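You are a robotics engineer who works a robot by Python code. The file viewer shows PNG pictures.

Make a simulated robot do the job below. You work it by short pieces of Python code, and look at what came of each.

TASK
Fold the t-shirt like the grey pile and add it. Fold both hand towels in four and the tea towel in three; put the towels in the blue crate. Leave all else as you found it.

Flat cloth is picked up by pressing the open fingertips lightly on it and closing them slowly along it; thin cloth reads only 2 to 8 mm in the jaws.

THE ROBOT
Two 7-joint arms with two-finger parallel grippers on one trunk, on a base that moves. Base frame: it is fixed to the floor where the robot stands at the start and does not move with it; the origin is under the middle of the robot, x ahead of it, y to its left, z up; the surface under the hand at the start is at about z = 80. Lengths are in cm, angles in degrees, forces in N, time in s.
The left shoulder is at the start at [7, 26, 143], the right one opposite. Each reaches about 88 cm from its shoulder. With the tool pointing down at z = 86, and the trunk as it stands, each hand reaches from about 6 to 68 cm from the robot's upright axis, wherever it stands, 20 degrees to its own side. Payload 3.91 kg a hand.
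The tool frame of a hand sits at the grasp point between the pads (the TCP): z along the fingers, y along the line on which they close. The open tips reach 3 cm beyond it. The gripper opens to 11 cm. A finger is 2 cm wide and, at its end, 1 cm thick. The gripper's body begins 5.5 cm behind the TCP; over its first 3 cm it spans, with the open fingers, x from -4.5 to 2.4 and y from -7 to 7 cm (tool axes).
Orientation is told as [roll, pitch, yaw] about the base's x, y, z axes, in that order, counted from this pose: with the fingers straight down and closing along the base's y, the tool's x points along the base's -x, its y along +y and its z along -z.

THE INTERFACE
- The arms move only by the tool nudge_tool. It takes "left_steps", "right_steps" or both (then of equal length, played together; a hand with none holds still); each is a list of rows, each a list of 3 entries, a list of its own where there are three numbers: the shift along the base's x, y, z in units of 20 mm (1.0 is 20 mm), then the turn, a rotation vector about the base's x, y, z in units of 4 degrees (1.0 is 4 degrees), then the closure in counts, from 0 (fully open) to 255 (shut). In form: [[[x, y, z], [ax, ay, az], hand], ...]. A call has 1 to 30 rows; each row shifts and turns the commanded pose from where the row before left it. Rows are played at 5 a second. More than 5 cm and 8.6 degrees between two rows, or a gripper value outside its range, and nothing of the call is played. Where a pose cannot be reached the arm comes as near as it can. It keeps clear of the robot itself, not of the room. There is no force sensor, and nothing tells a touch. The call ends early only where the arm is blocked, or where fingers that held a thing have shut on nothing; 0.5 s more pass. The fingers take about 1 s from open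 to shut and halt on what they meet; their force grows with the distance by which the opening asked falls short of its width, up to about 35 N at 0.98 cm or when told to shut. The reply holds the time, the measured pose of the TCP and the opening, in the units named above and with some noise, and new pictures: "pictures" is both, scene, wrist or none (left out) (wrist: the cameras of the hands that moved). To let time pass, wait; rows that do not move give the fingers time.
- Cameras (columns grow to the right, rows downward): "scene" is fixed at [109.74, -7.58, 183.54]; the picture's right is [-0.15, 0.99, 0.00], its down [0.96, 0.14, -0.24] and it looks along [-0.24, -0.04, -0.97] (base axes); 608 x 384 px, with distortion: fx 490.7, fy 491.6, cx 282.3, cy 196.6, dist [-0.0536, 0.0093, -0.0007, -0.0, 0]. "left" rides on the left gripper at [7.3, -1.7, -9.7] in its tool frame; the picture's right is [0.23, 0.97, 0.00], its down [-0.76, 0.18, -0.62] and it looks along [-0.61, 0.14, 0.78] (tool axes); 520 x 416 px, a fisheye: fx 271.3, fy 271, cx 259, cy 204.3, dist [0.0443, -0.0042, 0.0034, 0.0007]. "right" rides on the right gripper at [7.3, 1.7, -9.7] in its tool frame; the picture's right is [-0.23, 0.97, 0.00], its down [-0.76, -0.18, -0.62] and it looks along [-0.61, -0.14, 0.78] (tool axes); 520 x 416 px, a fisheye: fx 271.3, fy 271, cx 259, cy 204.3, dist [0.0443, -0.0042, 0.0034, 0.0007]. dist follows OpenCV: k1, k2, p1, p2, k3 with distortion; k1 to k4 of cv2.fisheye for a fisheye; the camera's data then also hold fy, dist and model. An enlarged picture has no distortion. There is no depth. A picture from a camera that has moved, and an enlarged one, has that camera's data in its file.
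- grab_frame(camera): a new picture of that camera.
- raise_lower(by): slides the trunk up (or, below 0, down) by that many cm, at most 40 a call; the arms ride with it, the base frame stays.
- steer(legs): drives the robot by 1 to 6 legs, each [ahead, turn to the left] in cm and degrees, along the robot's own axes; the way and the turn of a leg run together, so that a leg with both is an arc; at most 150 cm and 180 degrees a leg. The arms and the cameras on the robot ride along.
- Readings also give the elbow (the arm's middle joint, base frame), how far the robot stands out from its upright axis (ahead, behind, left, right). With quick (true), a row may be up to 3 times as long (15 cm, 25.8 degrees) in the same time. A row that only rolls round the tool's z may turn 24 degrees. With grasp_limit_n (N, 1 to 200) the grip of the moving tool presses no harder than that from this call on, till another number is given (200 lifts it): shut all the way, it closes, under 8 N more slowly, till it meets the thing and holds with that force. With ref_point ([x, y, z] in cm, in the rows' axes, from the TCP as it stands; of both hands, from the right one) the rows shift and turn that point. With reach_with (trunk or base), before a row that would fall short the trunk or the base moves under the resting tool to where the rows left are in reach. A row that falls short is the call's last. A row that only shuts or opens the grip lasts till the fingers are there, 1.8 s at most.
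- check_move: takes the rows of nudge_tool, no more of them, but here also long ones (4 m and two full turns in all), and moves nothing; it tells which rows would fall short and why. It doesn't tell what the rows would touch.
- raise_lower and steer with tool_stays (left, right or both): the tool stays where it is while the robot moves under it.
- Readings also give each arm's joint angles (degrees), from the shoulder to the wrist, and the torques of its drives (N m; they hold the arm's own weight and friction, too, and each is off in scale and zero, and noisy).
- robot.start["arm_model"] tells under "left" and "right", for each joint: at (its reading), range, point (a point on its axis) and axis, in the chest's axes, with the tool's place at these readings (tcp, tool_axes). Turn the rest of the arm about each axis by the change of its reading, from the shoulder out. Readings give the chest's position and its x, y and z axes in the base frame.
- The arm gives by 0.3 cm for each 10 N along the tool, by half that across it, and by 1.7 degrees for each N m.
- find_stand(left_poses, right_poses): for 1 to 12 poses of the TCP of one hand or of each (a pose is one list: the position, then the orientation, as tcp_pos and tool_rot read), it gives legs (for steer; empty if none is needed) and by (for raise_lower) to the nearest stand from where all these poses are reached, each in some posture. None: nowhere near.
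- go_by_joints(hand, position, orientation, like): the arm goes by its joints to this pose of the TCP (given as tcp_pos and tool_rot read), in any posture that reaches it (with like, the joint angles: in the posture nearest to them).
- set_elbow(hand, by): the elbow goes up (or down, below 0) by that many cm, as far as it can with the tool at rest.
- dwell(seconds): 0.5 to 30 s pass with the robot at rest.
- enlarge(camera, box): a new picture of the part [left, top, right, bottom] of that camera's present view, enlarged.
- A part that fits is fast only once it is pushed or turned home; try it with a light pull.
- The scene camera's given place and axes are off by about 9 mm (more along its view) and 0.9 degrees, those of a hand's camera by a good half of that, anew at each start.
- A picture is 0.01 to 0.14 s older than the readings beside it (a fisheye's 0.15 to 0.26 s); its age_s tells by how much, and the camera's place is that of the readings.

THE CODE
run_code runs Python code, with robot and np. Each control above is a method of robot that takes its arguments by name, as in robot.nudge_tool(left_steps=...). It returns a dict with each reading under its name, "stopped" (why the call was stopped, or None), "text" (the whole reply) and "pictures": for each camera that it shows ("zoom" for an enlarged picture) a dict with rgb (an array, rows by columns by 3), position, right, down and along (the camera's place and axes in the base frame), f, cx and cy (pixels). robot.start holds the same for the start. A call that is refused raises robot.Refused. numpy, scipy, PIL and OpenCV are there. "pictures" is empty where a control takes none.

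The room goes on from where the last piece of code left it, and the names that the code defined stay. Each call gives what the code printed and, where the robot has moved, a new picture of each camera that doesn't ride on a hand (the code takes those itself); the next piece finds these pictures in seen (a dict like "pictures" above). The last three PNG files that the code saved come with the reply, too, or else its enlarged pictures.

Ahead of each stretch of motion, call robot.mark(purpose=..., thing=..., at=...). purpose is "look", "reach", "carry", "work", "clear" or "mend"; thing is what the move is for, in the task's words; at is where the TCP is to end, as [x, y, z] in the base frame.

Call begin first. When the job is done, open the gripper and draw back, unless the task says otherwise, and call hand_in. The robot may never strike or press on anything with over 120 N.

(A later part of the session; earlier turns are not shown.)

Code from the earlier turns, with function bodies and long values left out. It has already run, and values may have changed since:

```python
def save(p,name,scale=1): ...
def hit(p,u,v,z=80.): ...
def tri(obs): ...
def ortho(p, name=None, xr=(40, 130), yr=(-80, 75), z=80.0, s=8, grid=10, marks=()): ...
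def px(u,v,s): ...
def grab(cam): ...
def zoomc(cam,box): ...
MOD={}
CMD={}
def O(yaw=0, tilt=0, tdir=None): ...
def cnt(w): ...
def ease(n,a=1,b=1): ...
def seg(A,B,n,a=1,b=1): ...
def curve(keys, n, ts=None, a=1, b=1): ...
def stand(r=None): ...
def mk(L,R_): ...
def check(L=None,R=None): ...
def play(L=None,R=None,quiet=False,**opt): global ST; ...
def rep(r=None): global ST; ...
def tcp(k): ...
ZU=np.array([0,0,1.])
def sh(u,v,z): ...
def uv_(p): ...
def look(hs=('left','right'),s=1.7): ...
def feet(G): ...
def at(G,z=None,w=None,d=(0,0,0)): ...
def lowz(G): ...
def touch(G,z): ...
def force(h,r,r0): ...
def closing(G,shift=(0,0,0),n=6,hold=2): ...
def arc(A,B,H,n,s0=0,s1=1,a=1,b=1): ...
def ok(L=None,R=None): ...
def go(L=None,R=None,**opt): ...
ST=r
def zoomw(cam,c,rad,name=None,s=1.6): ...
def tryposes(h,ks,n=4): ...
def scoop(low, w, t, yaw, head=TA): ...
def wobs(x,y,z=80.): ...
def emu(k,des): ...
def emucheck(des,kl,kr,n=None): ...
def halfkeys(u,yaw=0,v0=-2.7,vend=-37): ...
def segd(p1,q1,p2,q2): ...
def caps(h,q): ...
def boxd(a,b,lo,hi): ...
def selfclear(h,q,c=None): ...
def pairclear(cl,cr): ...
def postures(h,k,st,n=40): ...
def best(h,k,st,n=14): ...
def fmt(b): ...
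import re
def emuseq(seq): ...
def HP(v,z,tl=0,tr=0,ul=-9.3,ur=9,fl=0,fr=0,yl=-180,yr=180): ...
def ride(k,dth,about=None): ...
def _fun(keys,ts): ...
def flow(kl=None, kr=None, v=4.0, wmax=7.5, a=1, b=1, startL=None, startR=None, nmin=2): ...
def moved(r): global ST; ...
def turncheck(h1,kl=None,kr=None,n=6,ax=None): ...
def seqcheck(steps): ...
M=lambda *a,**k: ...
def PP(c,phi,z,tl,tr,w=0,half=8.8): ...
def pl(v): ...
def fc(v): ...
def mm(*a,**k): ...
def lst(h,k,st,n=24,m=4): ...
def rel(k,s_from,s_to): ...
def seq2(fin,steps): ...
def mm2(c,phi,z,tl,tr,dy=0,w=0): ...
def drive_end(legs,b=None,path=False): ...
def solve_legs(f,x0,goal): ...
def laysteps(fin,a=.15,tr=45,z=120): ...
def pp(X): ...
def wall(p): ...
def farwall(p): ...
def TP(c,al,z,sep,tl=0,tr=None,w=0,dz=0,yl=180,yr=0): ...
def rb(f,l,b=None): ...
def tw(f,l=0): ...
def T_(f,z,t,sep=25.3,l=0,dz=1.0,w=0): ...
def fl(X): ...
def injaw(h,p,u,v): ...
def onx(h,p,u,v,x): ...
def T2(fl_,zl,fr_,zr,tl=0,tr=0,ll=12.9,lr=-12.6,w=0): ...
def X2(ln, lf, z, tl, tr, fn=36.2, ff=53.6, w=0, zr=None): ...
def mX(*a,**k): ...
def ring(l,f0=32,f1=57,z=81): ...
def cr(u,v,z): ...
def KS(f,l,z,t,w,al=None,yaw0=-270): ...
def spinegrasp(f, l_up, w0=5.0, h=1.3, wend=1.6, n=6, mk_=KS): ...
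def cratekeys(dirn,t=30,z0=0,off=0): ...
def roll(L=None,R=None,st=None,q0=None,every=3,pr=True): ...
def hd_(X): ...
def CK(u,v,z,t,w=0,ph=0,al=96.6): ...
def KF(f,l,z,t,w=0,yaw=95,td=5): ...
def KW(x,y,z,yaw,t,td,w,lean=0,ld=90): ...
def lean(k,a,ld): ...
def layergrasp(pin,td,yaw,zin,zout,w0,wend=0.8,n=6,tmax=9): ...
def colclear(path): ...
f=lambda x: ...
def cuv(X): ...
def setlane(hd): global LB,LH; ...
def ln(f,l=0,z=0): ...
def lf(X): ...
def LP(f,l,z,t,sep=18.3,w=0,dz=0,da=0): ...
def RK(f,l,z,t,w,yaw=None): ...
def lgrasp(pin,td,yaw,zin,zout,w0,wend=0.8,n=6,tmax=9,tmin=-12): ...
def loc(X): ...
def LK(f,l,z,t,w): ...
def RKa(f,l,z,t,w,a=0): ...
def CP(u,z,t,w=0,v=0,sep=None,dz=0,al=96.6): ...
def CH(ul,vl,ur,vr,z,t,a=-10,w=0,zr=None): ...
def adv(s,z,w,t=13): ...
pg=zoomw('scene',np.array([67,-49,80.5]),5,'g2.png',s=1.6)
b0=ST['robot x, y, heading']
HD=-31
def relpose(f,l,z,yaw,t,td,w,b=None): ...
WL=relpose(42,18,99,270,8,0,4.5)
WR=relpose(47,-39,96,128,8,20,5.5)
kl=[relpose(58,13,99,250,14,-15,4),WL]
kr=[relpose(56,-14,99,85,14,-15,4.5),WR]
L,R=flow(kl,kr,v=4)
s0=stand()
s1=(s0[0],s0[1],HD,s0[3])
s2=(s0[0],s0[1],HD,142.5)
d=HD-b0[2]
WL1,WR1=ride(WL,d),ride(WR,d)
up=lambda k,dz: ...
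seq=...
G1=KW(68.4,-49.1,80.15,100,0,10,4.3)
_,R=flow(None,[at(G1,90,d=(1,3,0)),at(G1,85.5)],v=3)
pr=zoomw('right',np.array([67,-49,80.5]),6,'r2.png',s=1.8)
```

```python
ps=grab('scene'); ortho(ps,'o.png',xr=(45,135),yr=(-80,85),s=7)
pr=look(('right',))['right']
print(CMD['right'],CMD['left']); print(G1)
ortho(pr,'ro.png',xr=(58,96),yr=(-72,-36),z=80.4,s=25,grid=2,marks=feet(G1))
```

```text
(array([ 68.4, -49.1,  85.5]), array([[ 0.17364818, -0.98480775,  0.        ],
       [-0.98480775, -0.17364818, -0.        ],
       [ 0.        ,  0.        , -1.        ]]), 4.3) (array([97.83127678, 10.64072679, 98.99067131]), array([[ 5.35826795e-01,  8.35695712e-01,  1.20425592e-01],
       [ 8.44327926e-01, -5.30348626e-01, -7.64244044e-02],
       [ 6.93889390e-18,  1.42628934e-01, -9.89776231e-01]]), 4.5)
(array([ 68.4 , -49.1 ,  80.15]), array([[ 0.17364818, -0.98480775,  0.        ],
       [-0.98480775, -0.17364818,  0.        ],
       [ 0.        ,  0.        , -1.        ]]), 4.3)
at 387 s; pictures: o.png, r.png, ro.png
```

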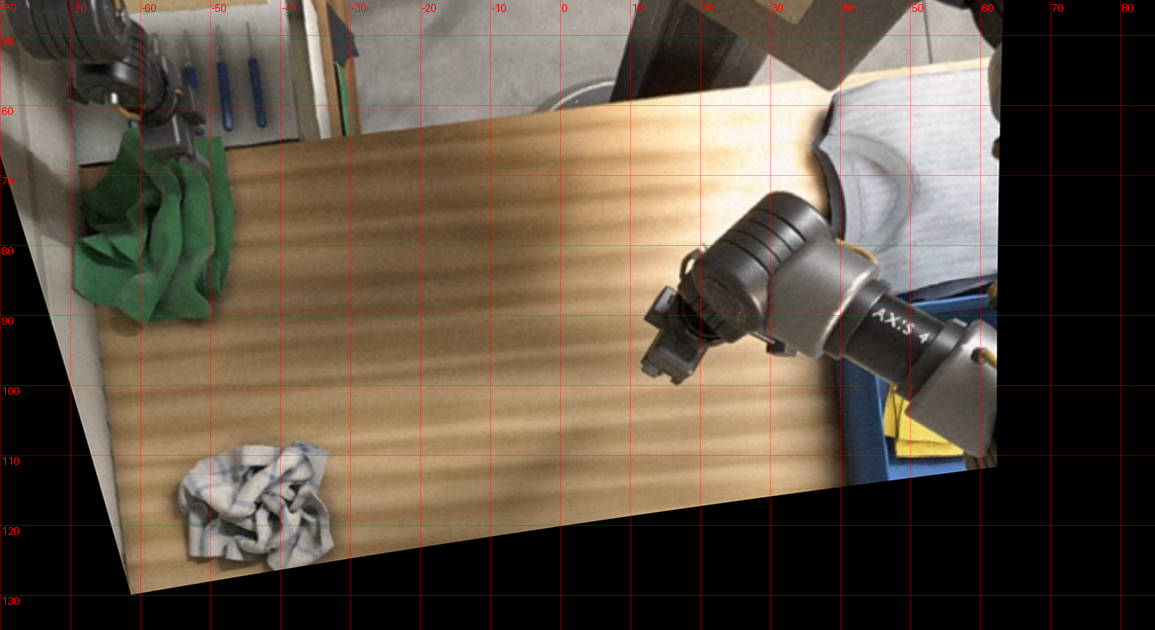

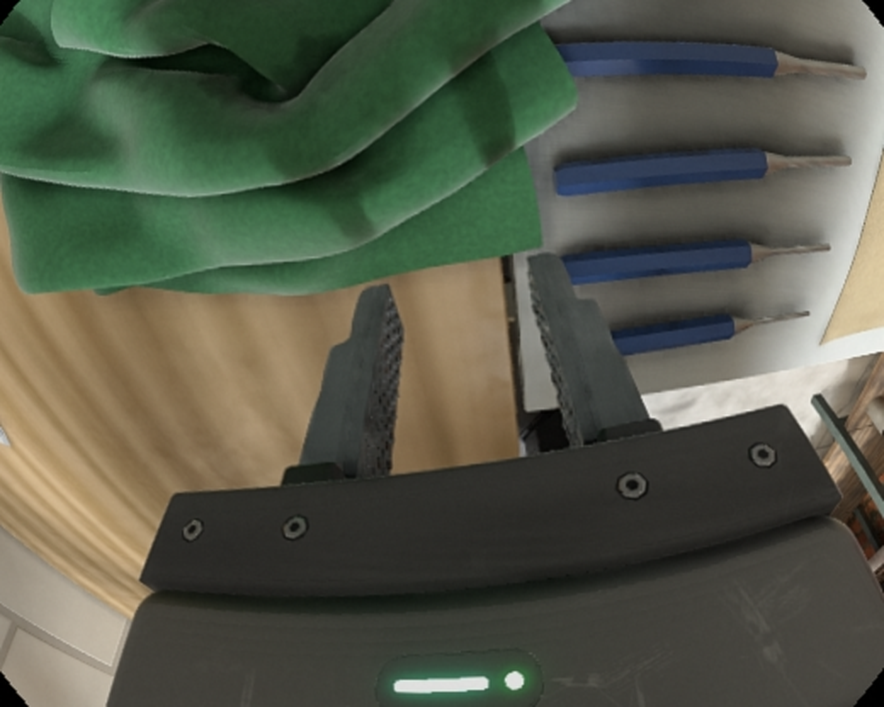

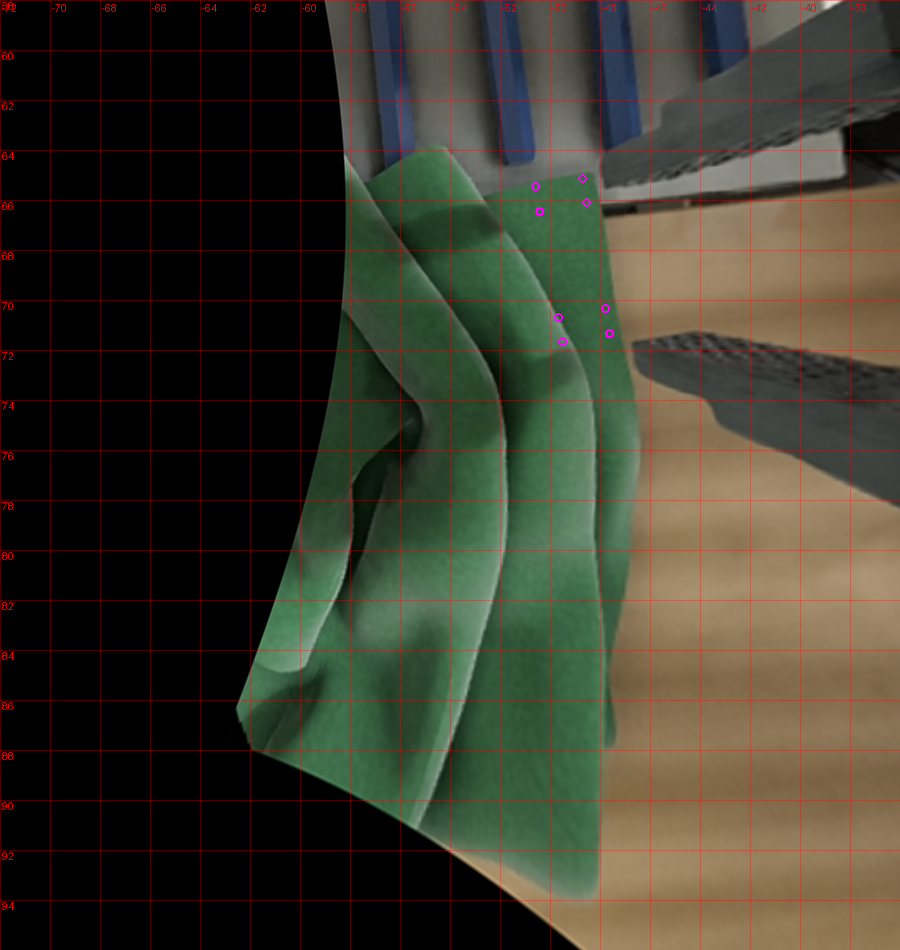

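```python
G1=KW(68.45,-48.95,80.15,100,0,10,4.3)
sh=-1.8*np.array([np.cos(np.radians(10)),np.sin(np.radians(10)),0])
robot.mark(purpose='reach',thing='green hand towel',at=tcp(G1))
_,R1=flow(None,[G1],v=2.2)
R1=R1+[G1]
r=go(None,R1)
pr=look(('right',))['right']
```

```text
t 387.9 stopped None base [52.81, 17.53, -32.8] chest z 128.22
  left tip [97.81 10.74 99.  ] err [-0.02  0.1   0.01] rot [8.2, -0.1, -122.4] w 4.51 
      q [106.8, 25.3, -113.7, 133.4, -70.0, -7.8, 105.1] elb [108.7, 29.0, 137.2] tq [25.95, -1.05, 8.81, -0.11, -0.03, -0.36, -0.03]
  right tip [ 68.47 -48.94  80.38] err [0.02 0.01 0.23] rot [-0.2, 0.1, 99.9] w 4.32 
      q [84.4, 52.9, -122.8, 83.2, -52.4, 0.8, -10.8] elb [50.0, -45.3, 124.1] tq [17.91, 1.3, 5.75, 0.25, 0.47, 0.18, 0.11]
at 388 s; pictures: scene, r.png
```

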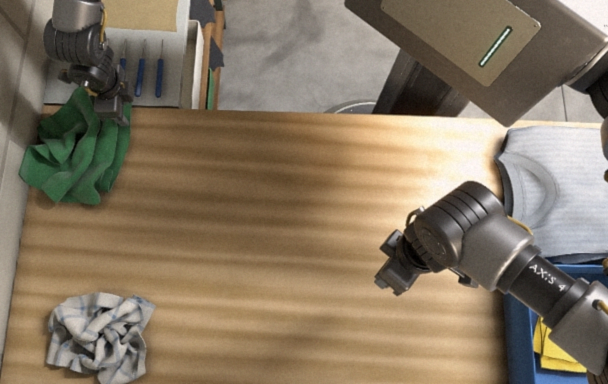

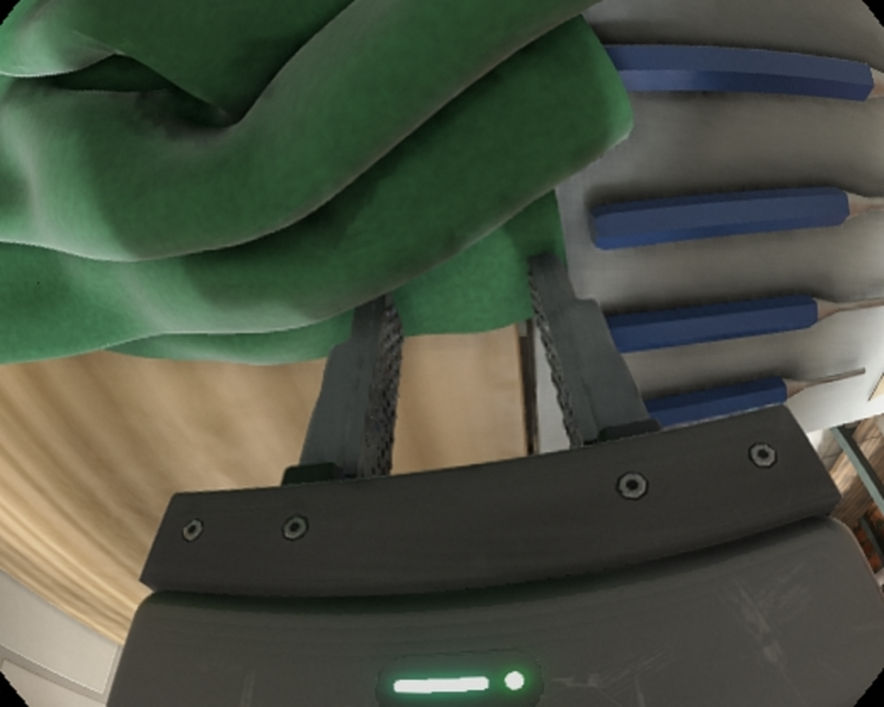

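```python
robot.mark(purpose='reach',thing='green hand towel',at=tcp(at(G1,d=sh)))
R1=closing(G1,shift=sh,n=6,hold=2)
r=go(None,R1)
pr=look(('right',))['right']
```

```text
t 389.9 stopped None base [52.81, 17.53, -32.8] chest z 128.21
  left tip [97.84 10.72 98.99] err [0.01 0.08 0.  ] rot [8.2, -0.1, -122.4] w 4.51 
      q [106.8, 25.3, -113.7, 133.4, -70.0, -7.8, 105.1] elb [108.7, 29.0, 137.2] tq [26.57, -0.83, 9.14, -0.05, -0.01, -0.25, -0.02]
  right tip [ 66.74 -49.24  80.39] err [0.06 0.02 0.24] rot [-0.1, 0.3, 100.0] w 0.43 
      q [84.5, 55.3, -123.0, 85.0, -52.3, -0.3, -11.9] elb [48.4, -45.5, 124.3] tq [16.51, 1.87, 4.21, 1.24, -0.07, 0.18, 0.12]
at 390 s; pictures: scene, r.png
```

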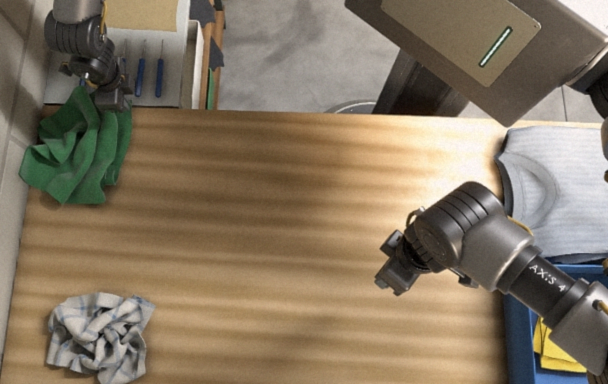

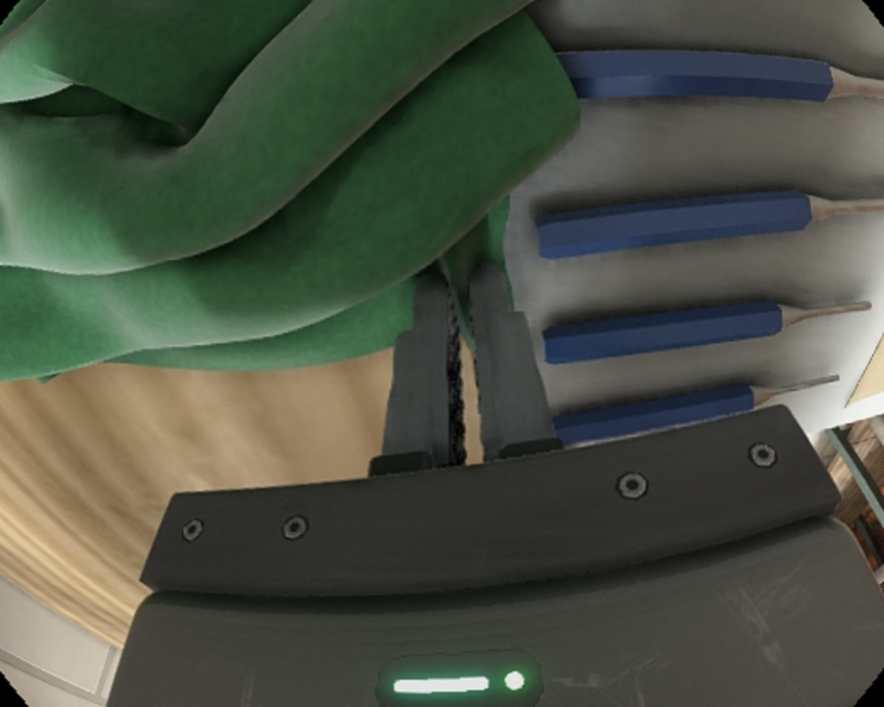

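```python
ks=[KW(67.2,-49.2,84,100,0,10,0),KW(71,-49.5,93,105,8,0,0),KW(77,-48,103,115,22,-20,0)]
_,R1=flow(None,ks,v=3.2)
print(len(R1),ok(None,R1)); q=roll(None,R1,every=4)
robot.mark(purpose='carry',thing='green hand towel',at=tcp(ks[-1]))
r=go(None,R1)
pr=look(('right',))['right']
q=zoomc('scene',[0,20,240,240]); save(q,'z.png',1.5)
```

```text
10 True
3 pair 45.5 l elb [109, 29, 137] q [107, 25, -114, 133, -70, -8, 105] sc 6.6 e 0.0 r elb [46, -46, 129] q [96, 59, -121, 92, -60, 2, -12] sc 7.7 e 0.0 wall 26.1
7 pair 46.1 l elb [109, 29, 137] q [107, 25, -114, 133, -70, -8, 105] sc 6.6 e 0.0 r elb [43, -45, 133] q [108, 62, -116, 104, -62, -3, -14] sc 7.4 e 0.0 wall 26.7
9 pair 46.1 l elb [109, 29, 137] q [107, 25, -114, 133, -70, -8, 105] sc 6.6 e 0.0 r elb [43, -45, 134] q [110, 62, -114, 106, -62, -4, -14] sc 7.3 e 0.0 wall 26.8
worst pair 44.8 wall 26.0
t 392.3 stopped None base [52.81, 17.53, -32.8] chest z 128.2
  left tip [97.83 10.63 99.  ] err [ 0.   -0.01  0.01] rot [8.2, 0.0, -122.4] w 4.51 
      q [106.8, 25.3, -113.7, 133.4, -70.0, -7.7, 105.1] elb [108.7, 29.0, 137.3] tq [26.4, -0.49, 8.85, -0.24, -0.05, -0.25, -0.03]
  right tip [ 76.97 -48.02 103.01] err [-0.03 -0.02  0.01] rot [-16.0, 15.2, 112.7] w 0.41 
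      q [111.0, 62.3, -115.8, 106.9, -61.7, -4.1, -13.8] elb [43.5, -45.4, 134.1] tq [17.48, -4.92, 9.17, -0.36, 1.18, -0.12, -0.06]
at 393 s; pictures: scene, r.png, z.png
```

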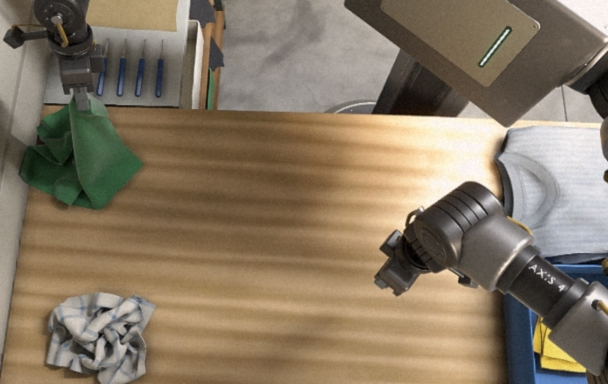

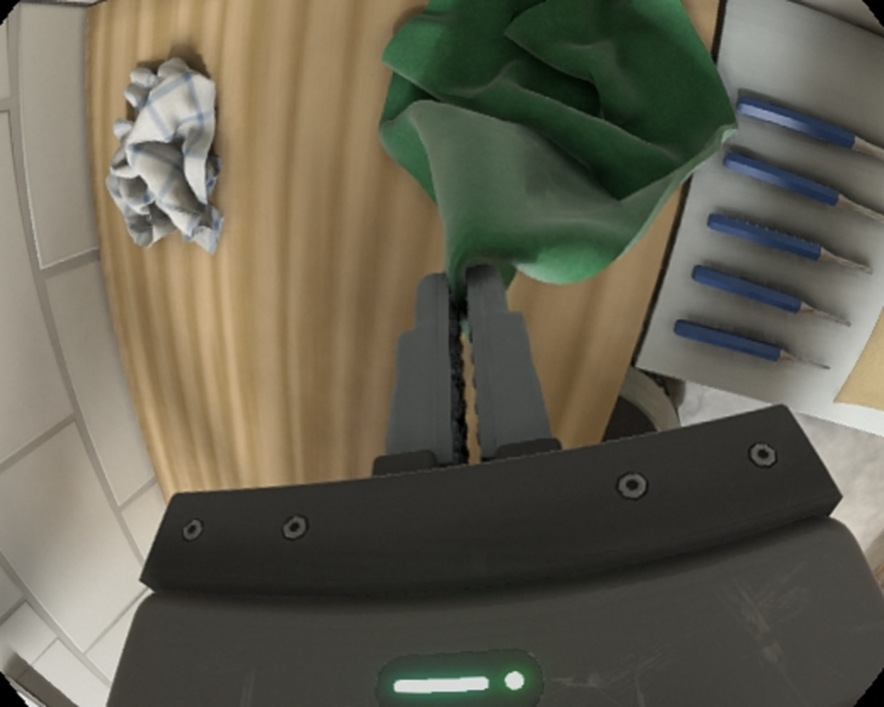

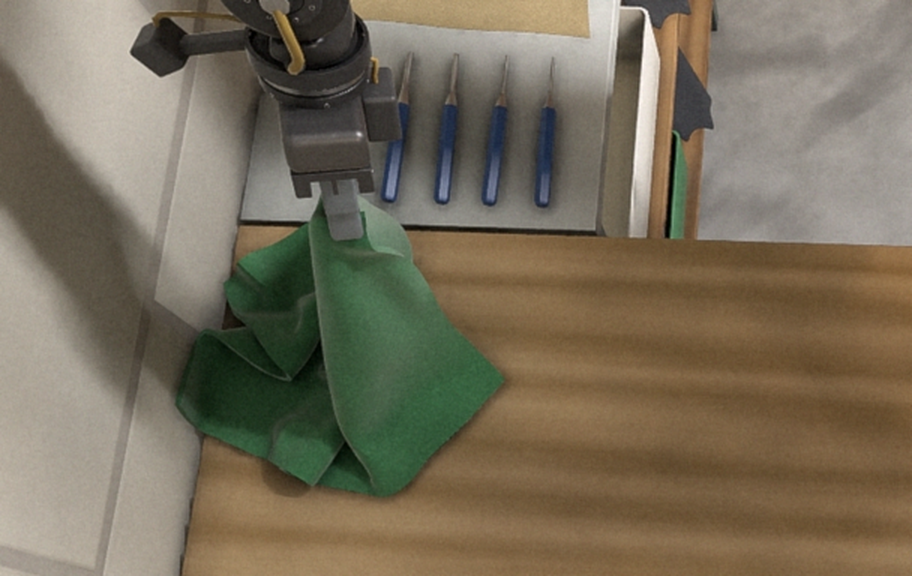

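```python
rep()
ps=zoomc('scene',[0,70,180,230]); save(ps,'z.png',1.6)
pl=grab('left'); save(pl,'l.png',1.7)
pr=zoomc('right',[180,0,460,220]); save(pr,'r.png',1.6)
print(ps['rgb'].shape,pr['rgb'].shape)
```

```text
t 392.3 stopped None base [52.81, 17.53, -32.8] chest z 128.2
  left tip [97.83 10.63 99.  ] err [ 0.   -0.01  0.01] rot [8.2, 0.0, -122.4] w 4.51 
      q [106.8, 25.3, -113.7, 133.4, -70.0, -7.7, 105.1] elb [108.7, 29.0, 137.3] tq [26.4, -0.49, 8.85, -0.24, -0.05, -0.25, -0.03]
  right tip [ 76.97 -48.02 103.01] err [-0.03 -0.02  0.01] rot [-16.0, 15.2, 112.7] w 0.41 
      q [111.0, 62.3, -115.8, 106.9, -61.7, -4.1, -13.8] elb [43.5, -45.4, 134.1] tq [17.48, -4.92, 9.17, -0.36, 1.18, -0.12, -0.06]
(384, 608, 3) (520, 520, 3)
at 393 s; pictures: z.png, l.png, r.png
```

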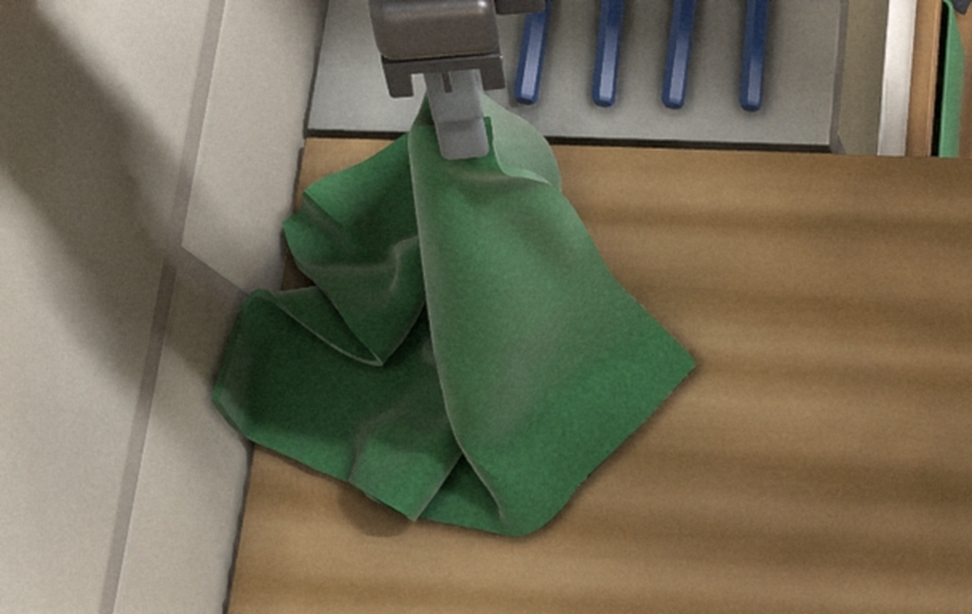

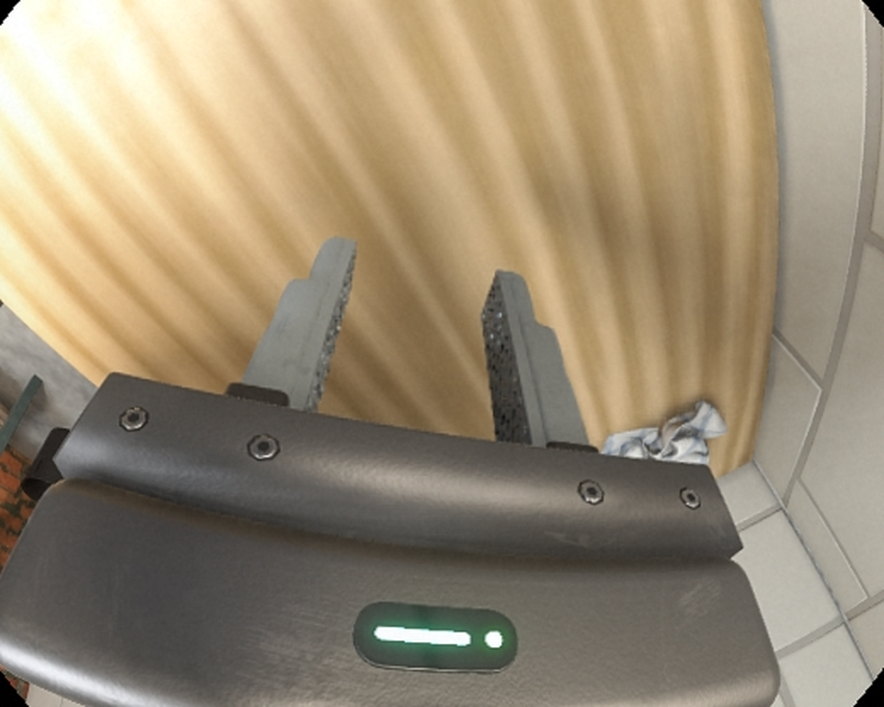

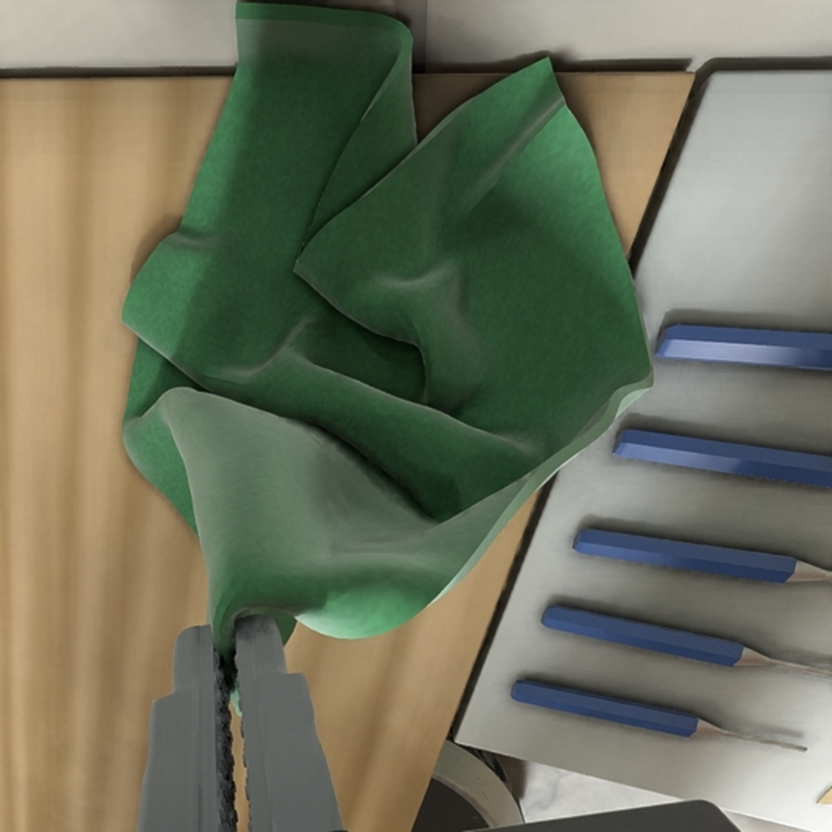

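```python
C=hit(ps,*px(697,365,1.6),80.4); print('corner',C, 'dist to pinch',np.linalg.norm(C-CMD['right'][0]))
for uv in [(530,535),(415,520),(382,364),(305,192),(285,230),(255,292),(213,398),(250,440)]: print(uv,np.round(hit(ps,*px(*uv,1.6),80.6),1))
for uv in [(650,380),(550,60),(297,268),(125,318),(125,440),(240,5),(410,30)]: print('r',uv,np.round(hit(pr,*px(*uv,1.6),80.6),1))
print(tri([(ps,*px(382,364,1.6)),(pr,*px(297,268,1.6))]))
print(tri([(ps,*px(415,520,1.6)),(pr,*px(125,318,1.6))]))
q=zoomc('scene',[70,130,170,215]); save(q,'z2.png',1.7)
q=zoomc('scene',[55,75,135,145]); save(q,'z3.png',1.7)
```

```text
corner [ 79.900821   -41.99306307  80.4       ] dist to pinch 23.56391422704392
(530, 535) [ 91.4 -49.1  80.6]
(415, 520) [ 91.6 -55.8  80.6]
(382, 364) [ 82.7 -60.1  80.6]
(305, 192) [ 72.9 -67.5  80.6]
(285, 230) [ 75.4 -68.   80.6]
(255, 292) [ 79.5 -68.7  80.6]
(213, 398) [ 86.2 -69.3  80.6]
(250, 440) [ 88.4 -66.4  80.6]
r (650, 380) [ 65.4 -58.7  80.6]
r (550, 60) [ 75.  -68.3  80.6]
r (297, 268) [ 83.3 -59.8  80.6]
r (125, 318) [ 92.6 -55.9  80.6]
r (125, 440) [ 91.5 -49.6  80.6]
r (240, 5) [ 88.9 -68.6  80.6]
r (410, 30) [ 81.  -68.5  80.6]
(array([ 83.02270393, -59.60950799,  81.71726488]), [np.float64(0.0437811314850883), np.float64(0.04378113148509193)])
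(array([ 91.86701462, -55.60006145,  81.63362477]), [np.float64(0.27366604499740926), np.float64(0.2736660449974331)])
at 393 s; pictures: z2.png, z3.png
```

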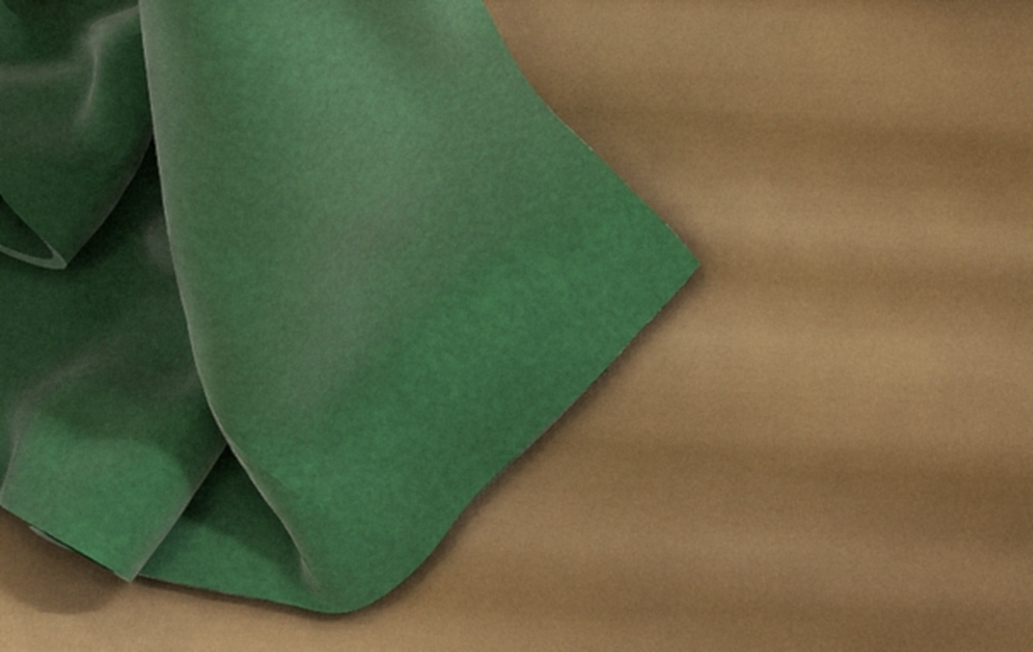

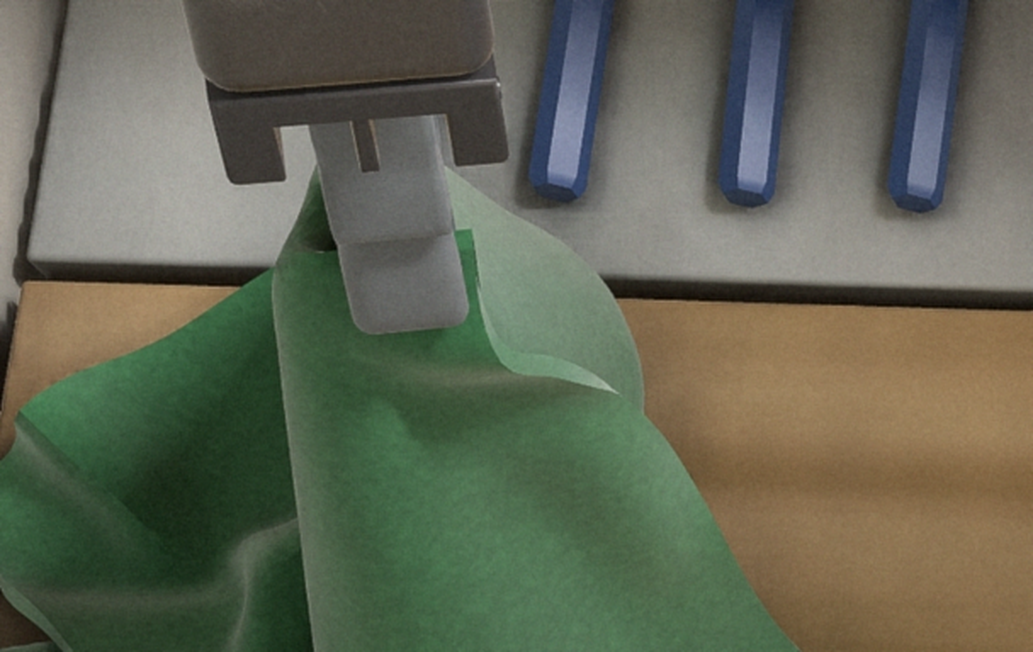

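```python
setlane(-32.8); print(LB,LH,stand())
st=stand(); st2=(st[0],st[1],st[2],142.2)
def PL(f,l,z,yaw,t,td,w): return (ln(f,l,z),O(LH+yaw,t,LH+td),w)
for yaw,t,td in [(150,35,10),(120,35,30),(90,35,45),(90,45,60),(150,20,10)]:
    seq=[(st2,PL(55,22,113,270,20,-60,4.5),PL(52,-40,120,150,25,10,0)),(st2,PL(55,17,108,270,50,-90,4.5),PL(54,-8,128,yaw,t,td,0))]
    print(yaw,t,td,emuseq(seq))
print(lf(CMD['right'][0]),lf(CMD['left'][0]))
```

```text
(52.81, 17.53, -32.8) -32.8 (52.59, 17.7, -32.8, 128.2)
150 35 10 every row is in reach
120 35 30 every row is in reach
90 35 45 every row is in reach
90 45 60 every row is in reach
150 20 10 every row is in reach
[ 55.8 -42.  103. ] [41.6 18.6 99. ]
at 393 s; pictures: scene
```

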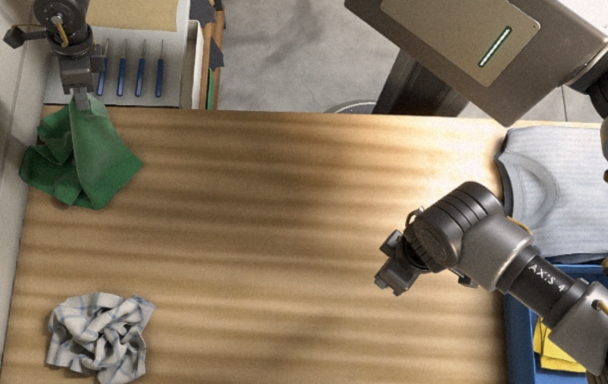

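```python
robot.mark(purpose='carry',thing='green hand towel',at=tcp(at(CMD['right'],d=(0,0,14))))
moved(robot.raise_lower(by=14))
setlane(-32.8)
kr=[PL(54,-33,124,135,30,25,0),PL(53,-9,129,90,40,65,0)]
kl=[PL(46,20,112,270,25,-60,4.5),PL(52,16,109,270,55,-90,4.5)]
L,R=flow(kl,kr,v=3.6)
print(len(L),ok(L,R)); q=roll(L,R,every=4)
```

```text
t 395.1 stopped None base [52.81, 17.53, -32.8] chest z 142.24
  left tip [ 97.92  10.64 112.92] err [0. 0. 0.] rot [8.2, 0.0, -122.4] w 4.51 
      q [106.7, 25.4, -113.7, 133.4, -70.0, -7.9, 105.1] elb [108.7, 29.1, 151.2] tq [27.07, -0.2, 9.41, 0.19, -0.09, -0.2, -0.02]
  right tip [ 77.   -48.04 116.87] err [0. 0. 0.] rot [-16.0, 15.1, 112.7] w 0.41 
      q [110.7, 62.4, -115.7, 106.8, -61.6, -4.2, -13.9] elb [43.5, -45.5, 148.1] tq [18.95, -4.24, 9.27, 0.77, 1.01, -0.18, 0.03]
13 True
3 pair 49.0 l elb [110, 43, 145] q [99, 47, -110, 128, -53, -12, 76] sc 8.3 e 0.0 r elb [43, -45, 150] q [116, 61, -109, 120, -63, -4, 13] sc 7.4 e 0.0 wall 27.1
7 pair 41.6 l elb [109, 46, 141] q [89, 53, -107, 113, -38, 7, 59] sc 8.5 e 0.0 r elb [50, -44, 153] q [115, 51, -103, 121, -59, 5, 51] sc 8.4 e 0.0 wall 27.3
11 pair 30.6 l elb [109, 44, 137] q [80, 50, -105, 97, -27, 27, 54] sc 8.5 e 0.0 r elb [57, -43, 152] q [109, 41, -97, 118, -50, 4, 82] sc 8.3 e 0.0 wall 27.9
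12 pair 29.9 l elb [109, 44, 136] q [79, 49, -105, 97, -26, 28, 53] sc 8.5 e 0.0 r elb [57, -43, 152] q [108, 40, -97, 118, -49, 4, 84] sc 8.3 e 0.0 wall 27.9
worst pair 29.9 wall 26.7
at 395 s; pictures: scene
```

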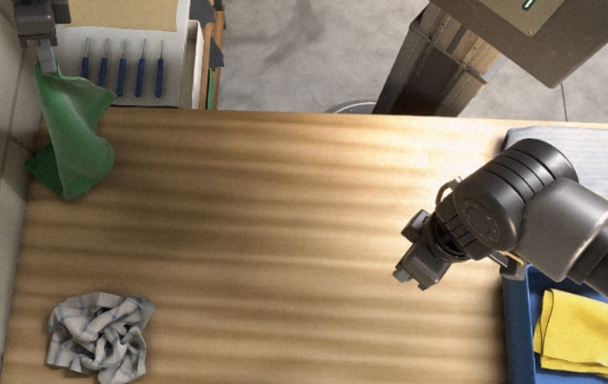

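```python
robot.mark(purpose='carry',thing='green hand towel',at=tcp(kr[-1]))
r=go(L,R)
P=look()
ps=zoomw('scene',ln(54,-6,108),18,'z.png',1.6)
```

```text
t 398.4 stopped None base [52.81, 17.53, -32.8] chest z 142.22
  left tip [105.11   2.84 109.06] err [-0.08  0.03  0.06] rot [0.2, -55.3, -123.0] w 4.51 
      q [79.3, 48.9, -104.9, 96.3, -25.7, 27.9, 53.5] elb [109.1, 44.1, 136.4] tq [27.01, 1.72, 12.72, 0.9, 1.26, 0.27, -0.04]
  right tip [ 92.41 -18.59 129.14] err [-0.08  0.16  0.14] rot [-19.9, -35.5, 64.0] w 0.41 
      q [108.4, 40.8, -96.2, 118.6, -49.6, 3.5, 83.7] elb [57.2, -42.5, 151.6] tq [21.53, -1.5, 8.71, -0.58, 1.49, -0.32, 0.14]
at 399 s; pictures: scene, l.png, r.png, z.png
```

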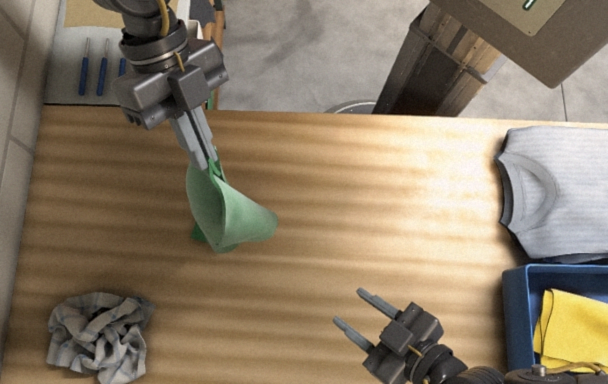

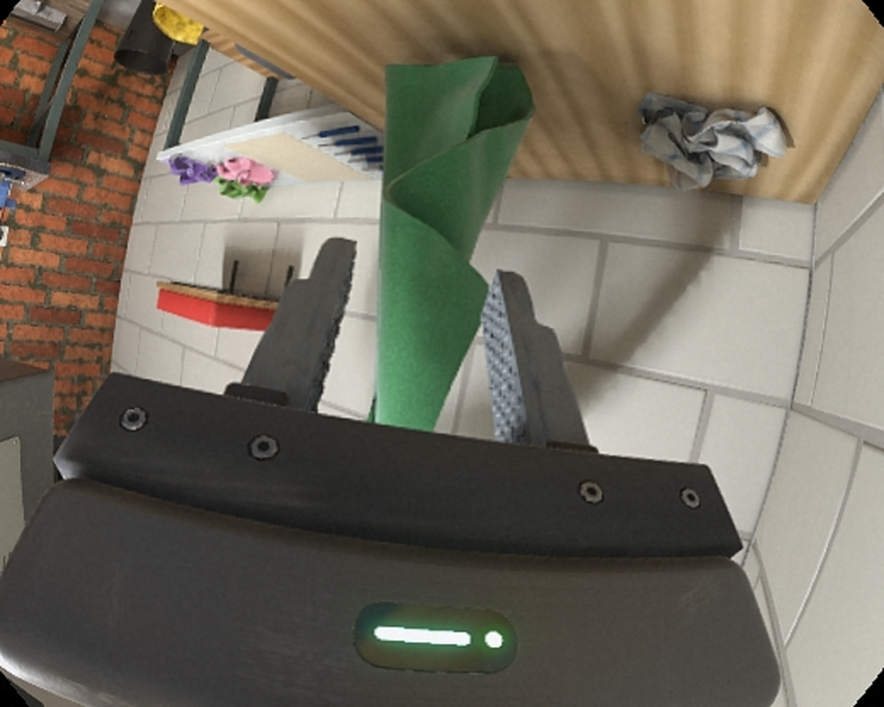

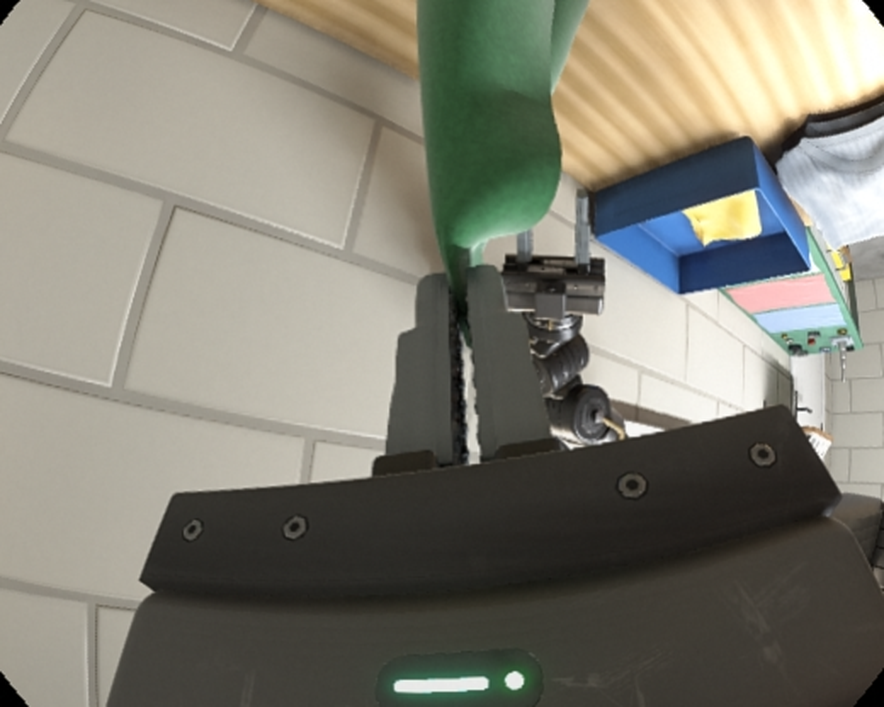

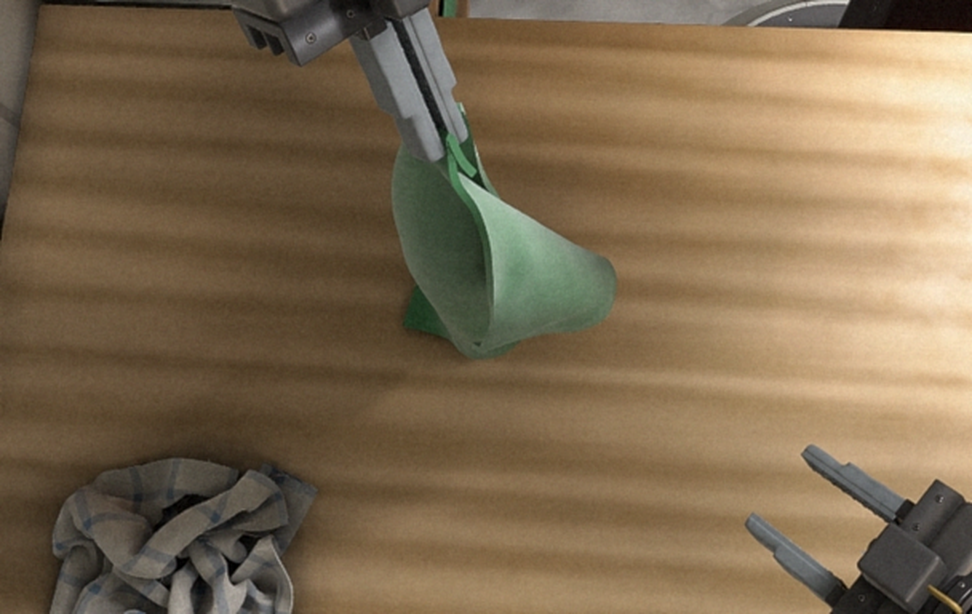

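```python
zs=zoomc('scene',[175,150,295,265]); save(zs,'z.png',1.8)
zl=zoomc('left',[170,20,360,260]); save(zl,'l.png',1.8)
zr=zoomc('right',[220,0,380,170]); save(zr,'r.png',1.5)
print(zs['rgb'].shape,zl['rgb'].shape)
print(tri([(ps,*px(478,345,1.6)),(P['left'],*px(487,285,1.7))]))
```

```text
(384, 608, 3) (520, 520, 3)
(array([ 99.1362574 , -18.1348779 , 106.57452599]), [np.float64(0.46468157241350105), np.float64(0.4646815724134963)])
at 403 s; pictures: z.png, l.png, r.png
```

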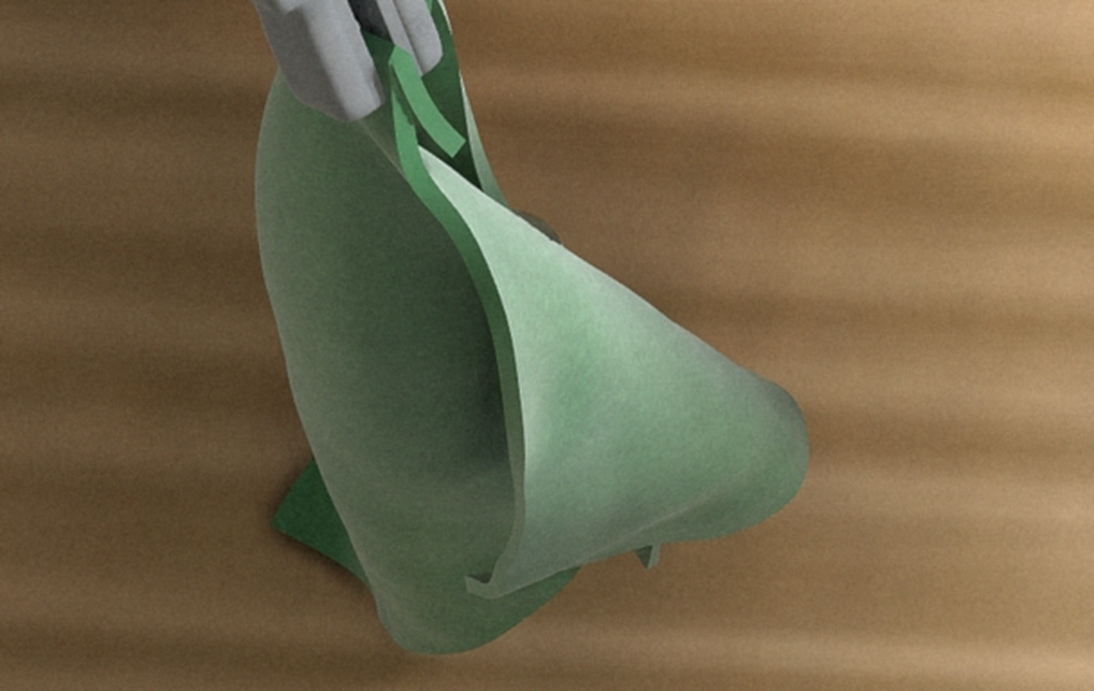

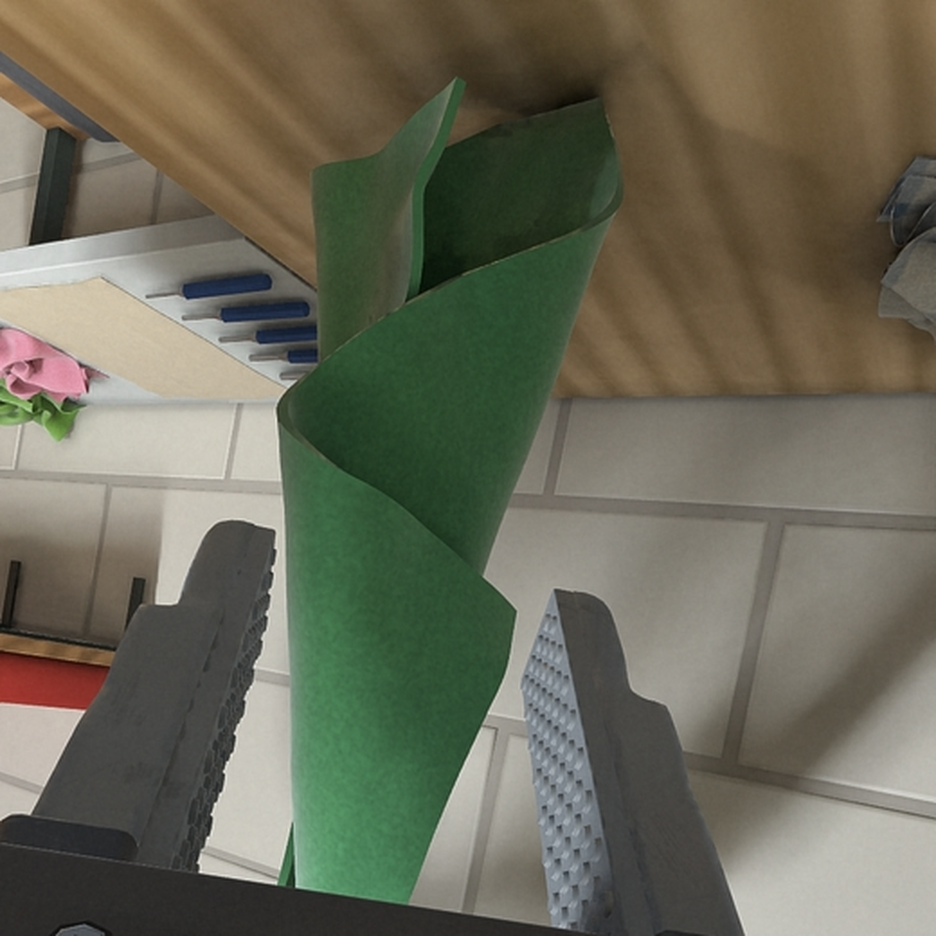

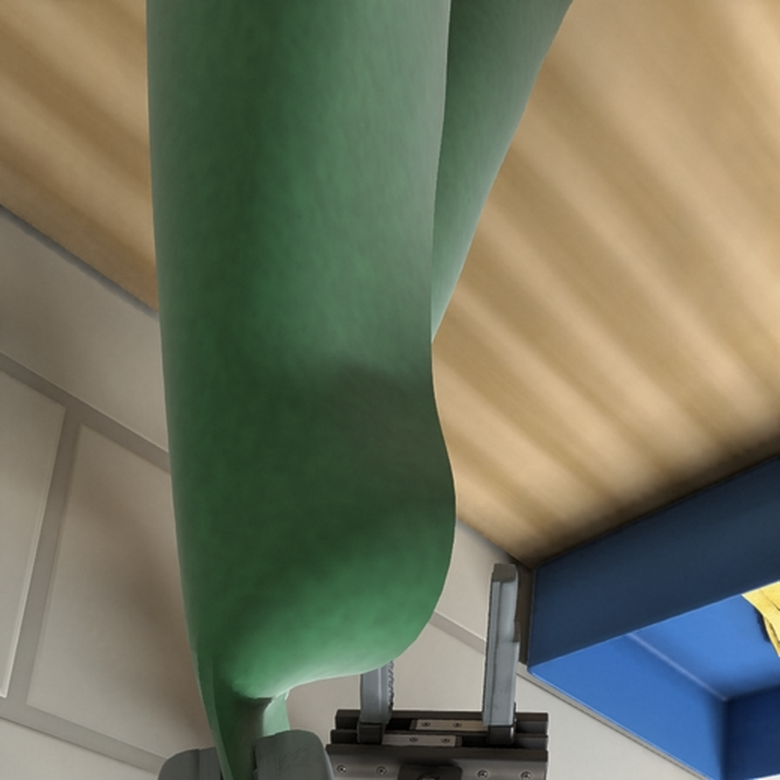

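```python
Gc,e=tri([(zs,*px(467,580,1.8)),(zl,*px(516,610,1.8))]); print('G2',Gc,e,lf(Gc))
X,e=tri([(zs,*px(800,470,1.8)),(zl,*px(290,400,1.8))]); print('loop',X,e)
X,e=tri([(zs,*px(655,565,1.8)),(zl,*px(460,80,1.8))]); print('G4',X,e)
X,e=tri([(zs,*px(273,523,1.8)),(zl,*px(601,98,1.8))]); print('far',X,e)
print(MOD['right']['lo'],MOD['right']['hi'],MOD['left']['lo'],MOD['left']['hi'])
R0r=CMD['right'][1]
def chk(L=None,R=None):
    kw,n=mk(L,R); t=robot.check_move(**kw)['text']
    return re.sub(r'; with reach_with[^)]*','',t)[:230]
for f,l,z in[(53,-9,129),(45,-5,129),(38,-5,129)]:
  for dth,keep in[(100,1),(100,.5),(115,0.3),(115,0)]:
    ks=[]
    for s in np.linspace(.125,1,8):
        ks.append(PL(53+(f-53)*s,-9+(l+9)*s,z,90+dth*s,40*(1-s*(1-keep)),65+dth*s,0))
    print(f,l,dth,keep,chk(None,ks))
```

```text
G2 [ 98.86212602 -18.00291175 106.28984174] [np.float64(0.07683506904523918), np.float64(0.07683506904526706)] [ 58.   -4.9 106.3]
loop [ 93.15106304  -9.5187629  101.19253936] [np.float64(0.4604327572894605), np.float64(0.46043275728945926)]
G4 [ 94.52006569 -14.29829172  87.25458647] [np.float64(0.3276224453344598), np.float64(0.3276224453344732)]
far [ 93.95332001 -29.15154473  77.84388225] [np.float64(0.05310101493977317), np.float64(0.05310101493979435)]
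[ -66.  -23. -147.    2.  -84. -115. -172.] [170. 147. 147. 144.  84. 115. 172.] [ -66.  -23. -147.    2.  -84. -115. -172.] [170. 147. 147. 144.  84. 115. 172.]
53 -9 100 1 right hand would fall short: row 8 (row 8: joint 3 at its end (1 is at the shoulder); short by 0.2 cm and 6.0 degrees; another posture of the arm reaches the last pose)
53 -9 100 0.5 every row is in reach
53 -9 115 0.3 every row is in reach
53 -9 115 0 every row is in reach
45 -5 100 1 every row is in reach
45 -5 100 0.5 every row is in reach
45 -5 115 0.3 every row is in reach
45 -5 115 0 every row is in reach
38 -5 100 1 every row is in reach
38 -5 100 0.5 every row is in reach
38 -5 115 0.3 every row is in reach
38 -5 115 0 every row is in reach
at 405 s; pictures: scene
```

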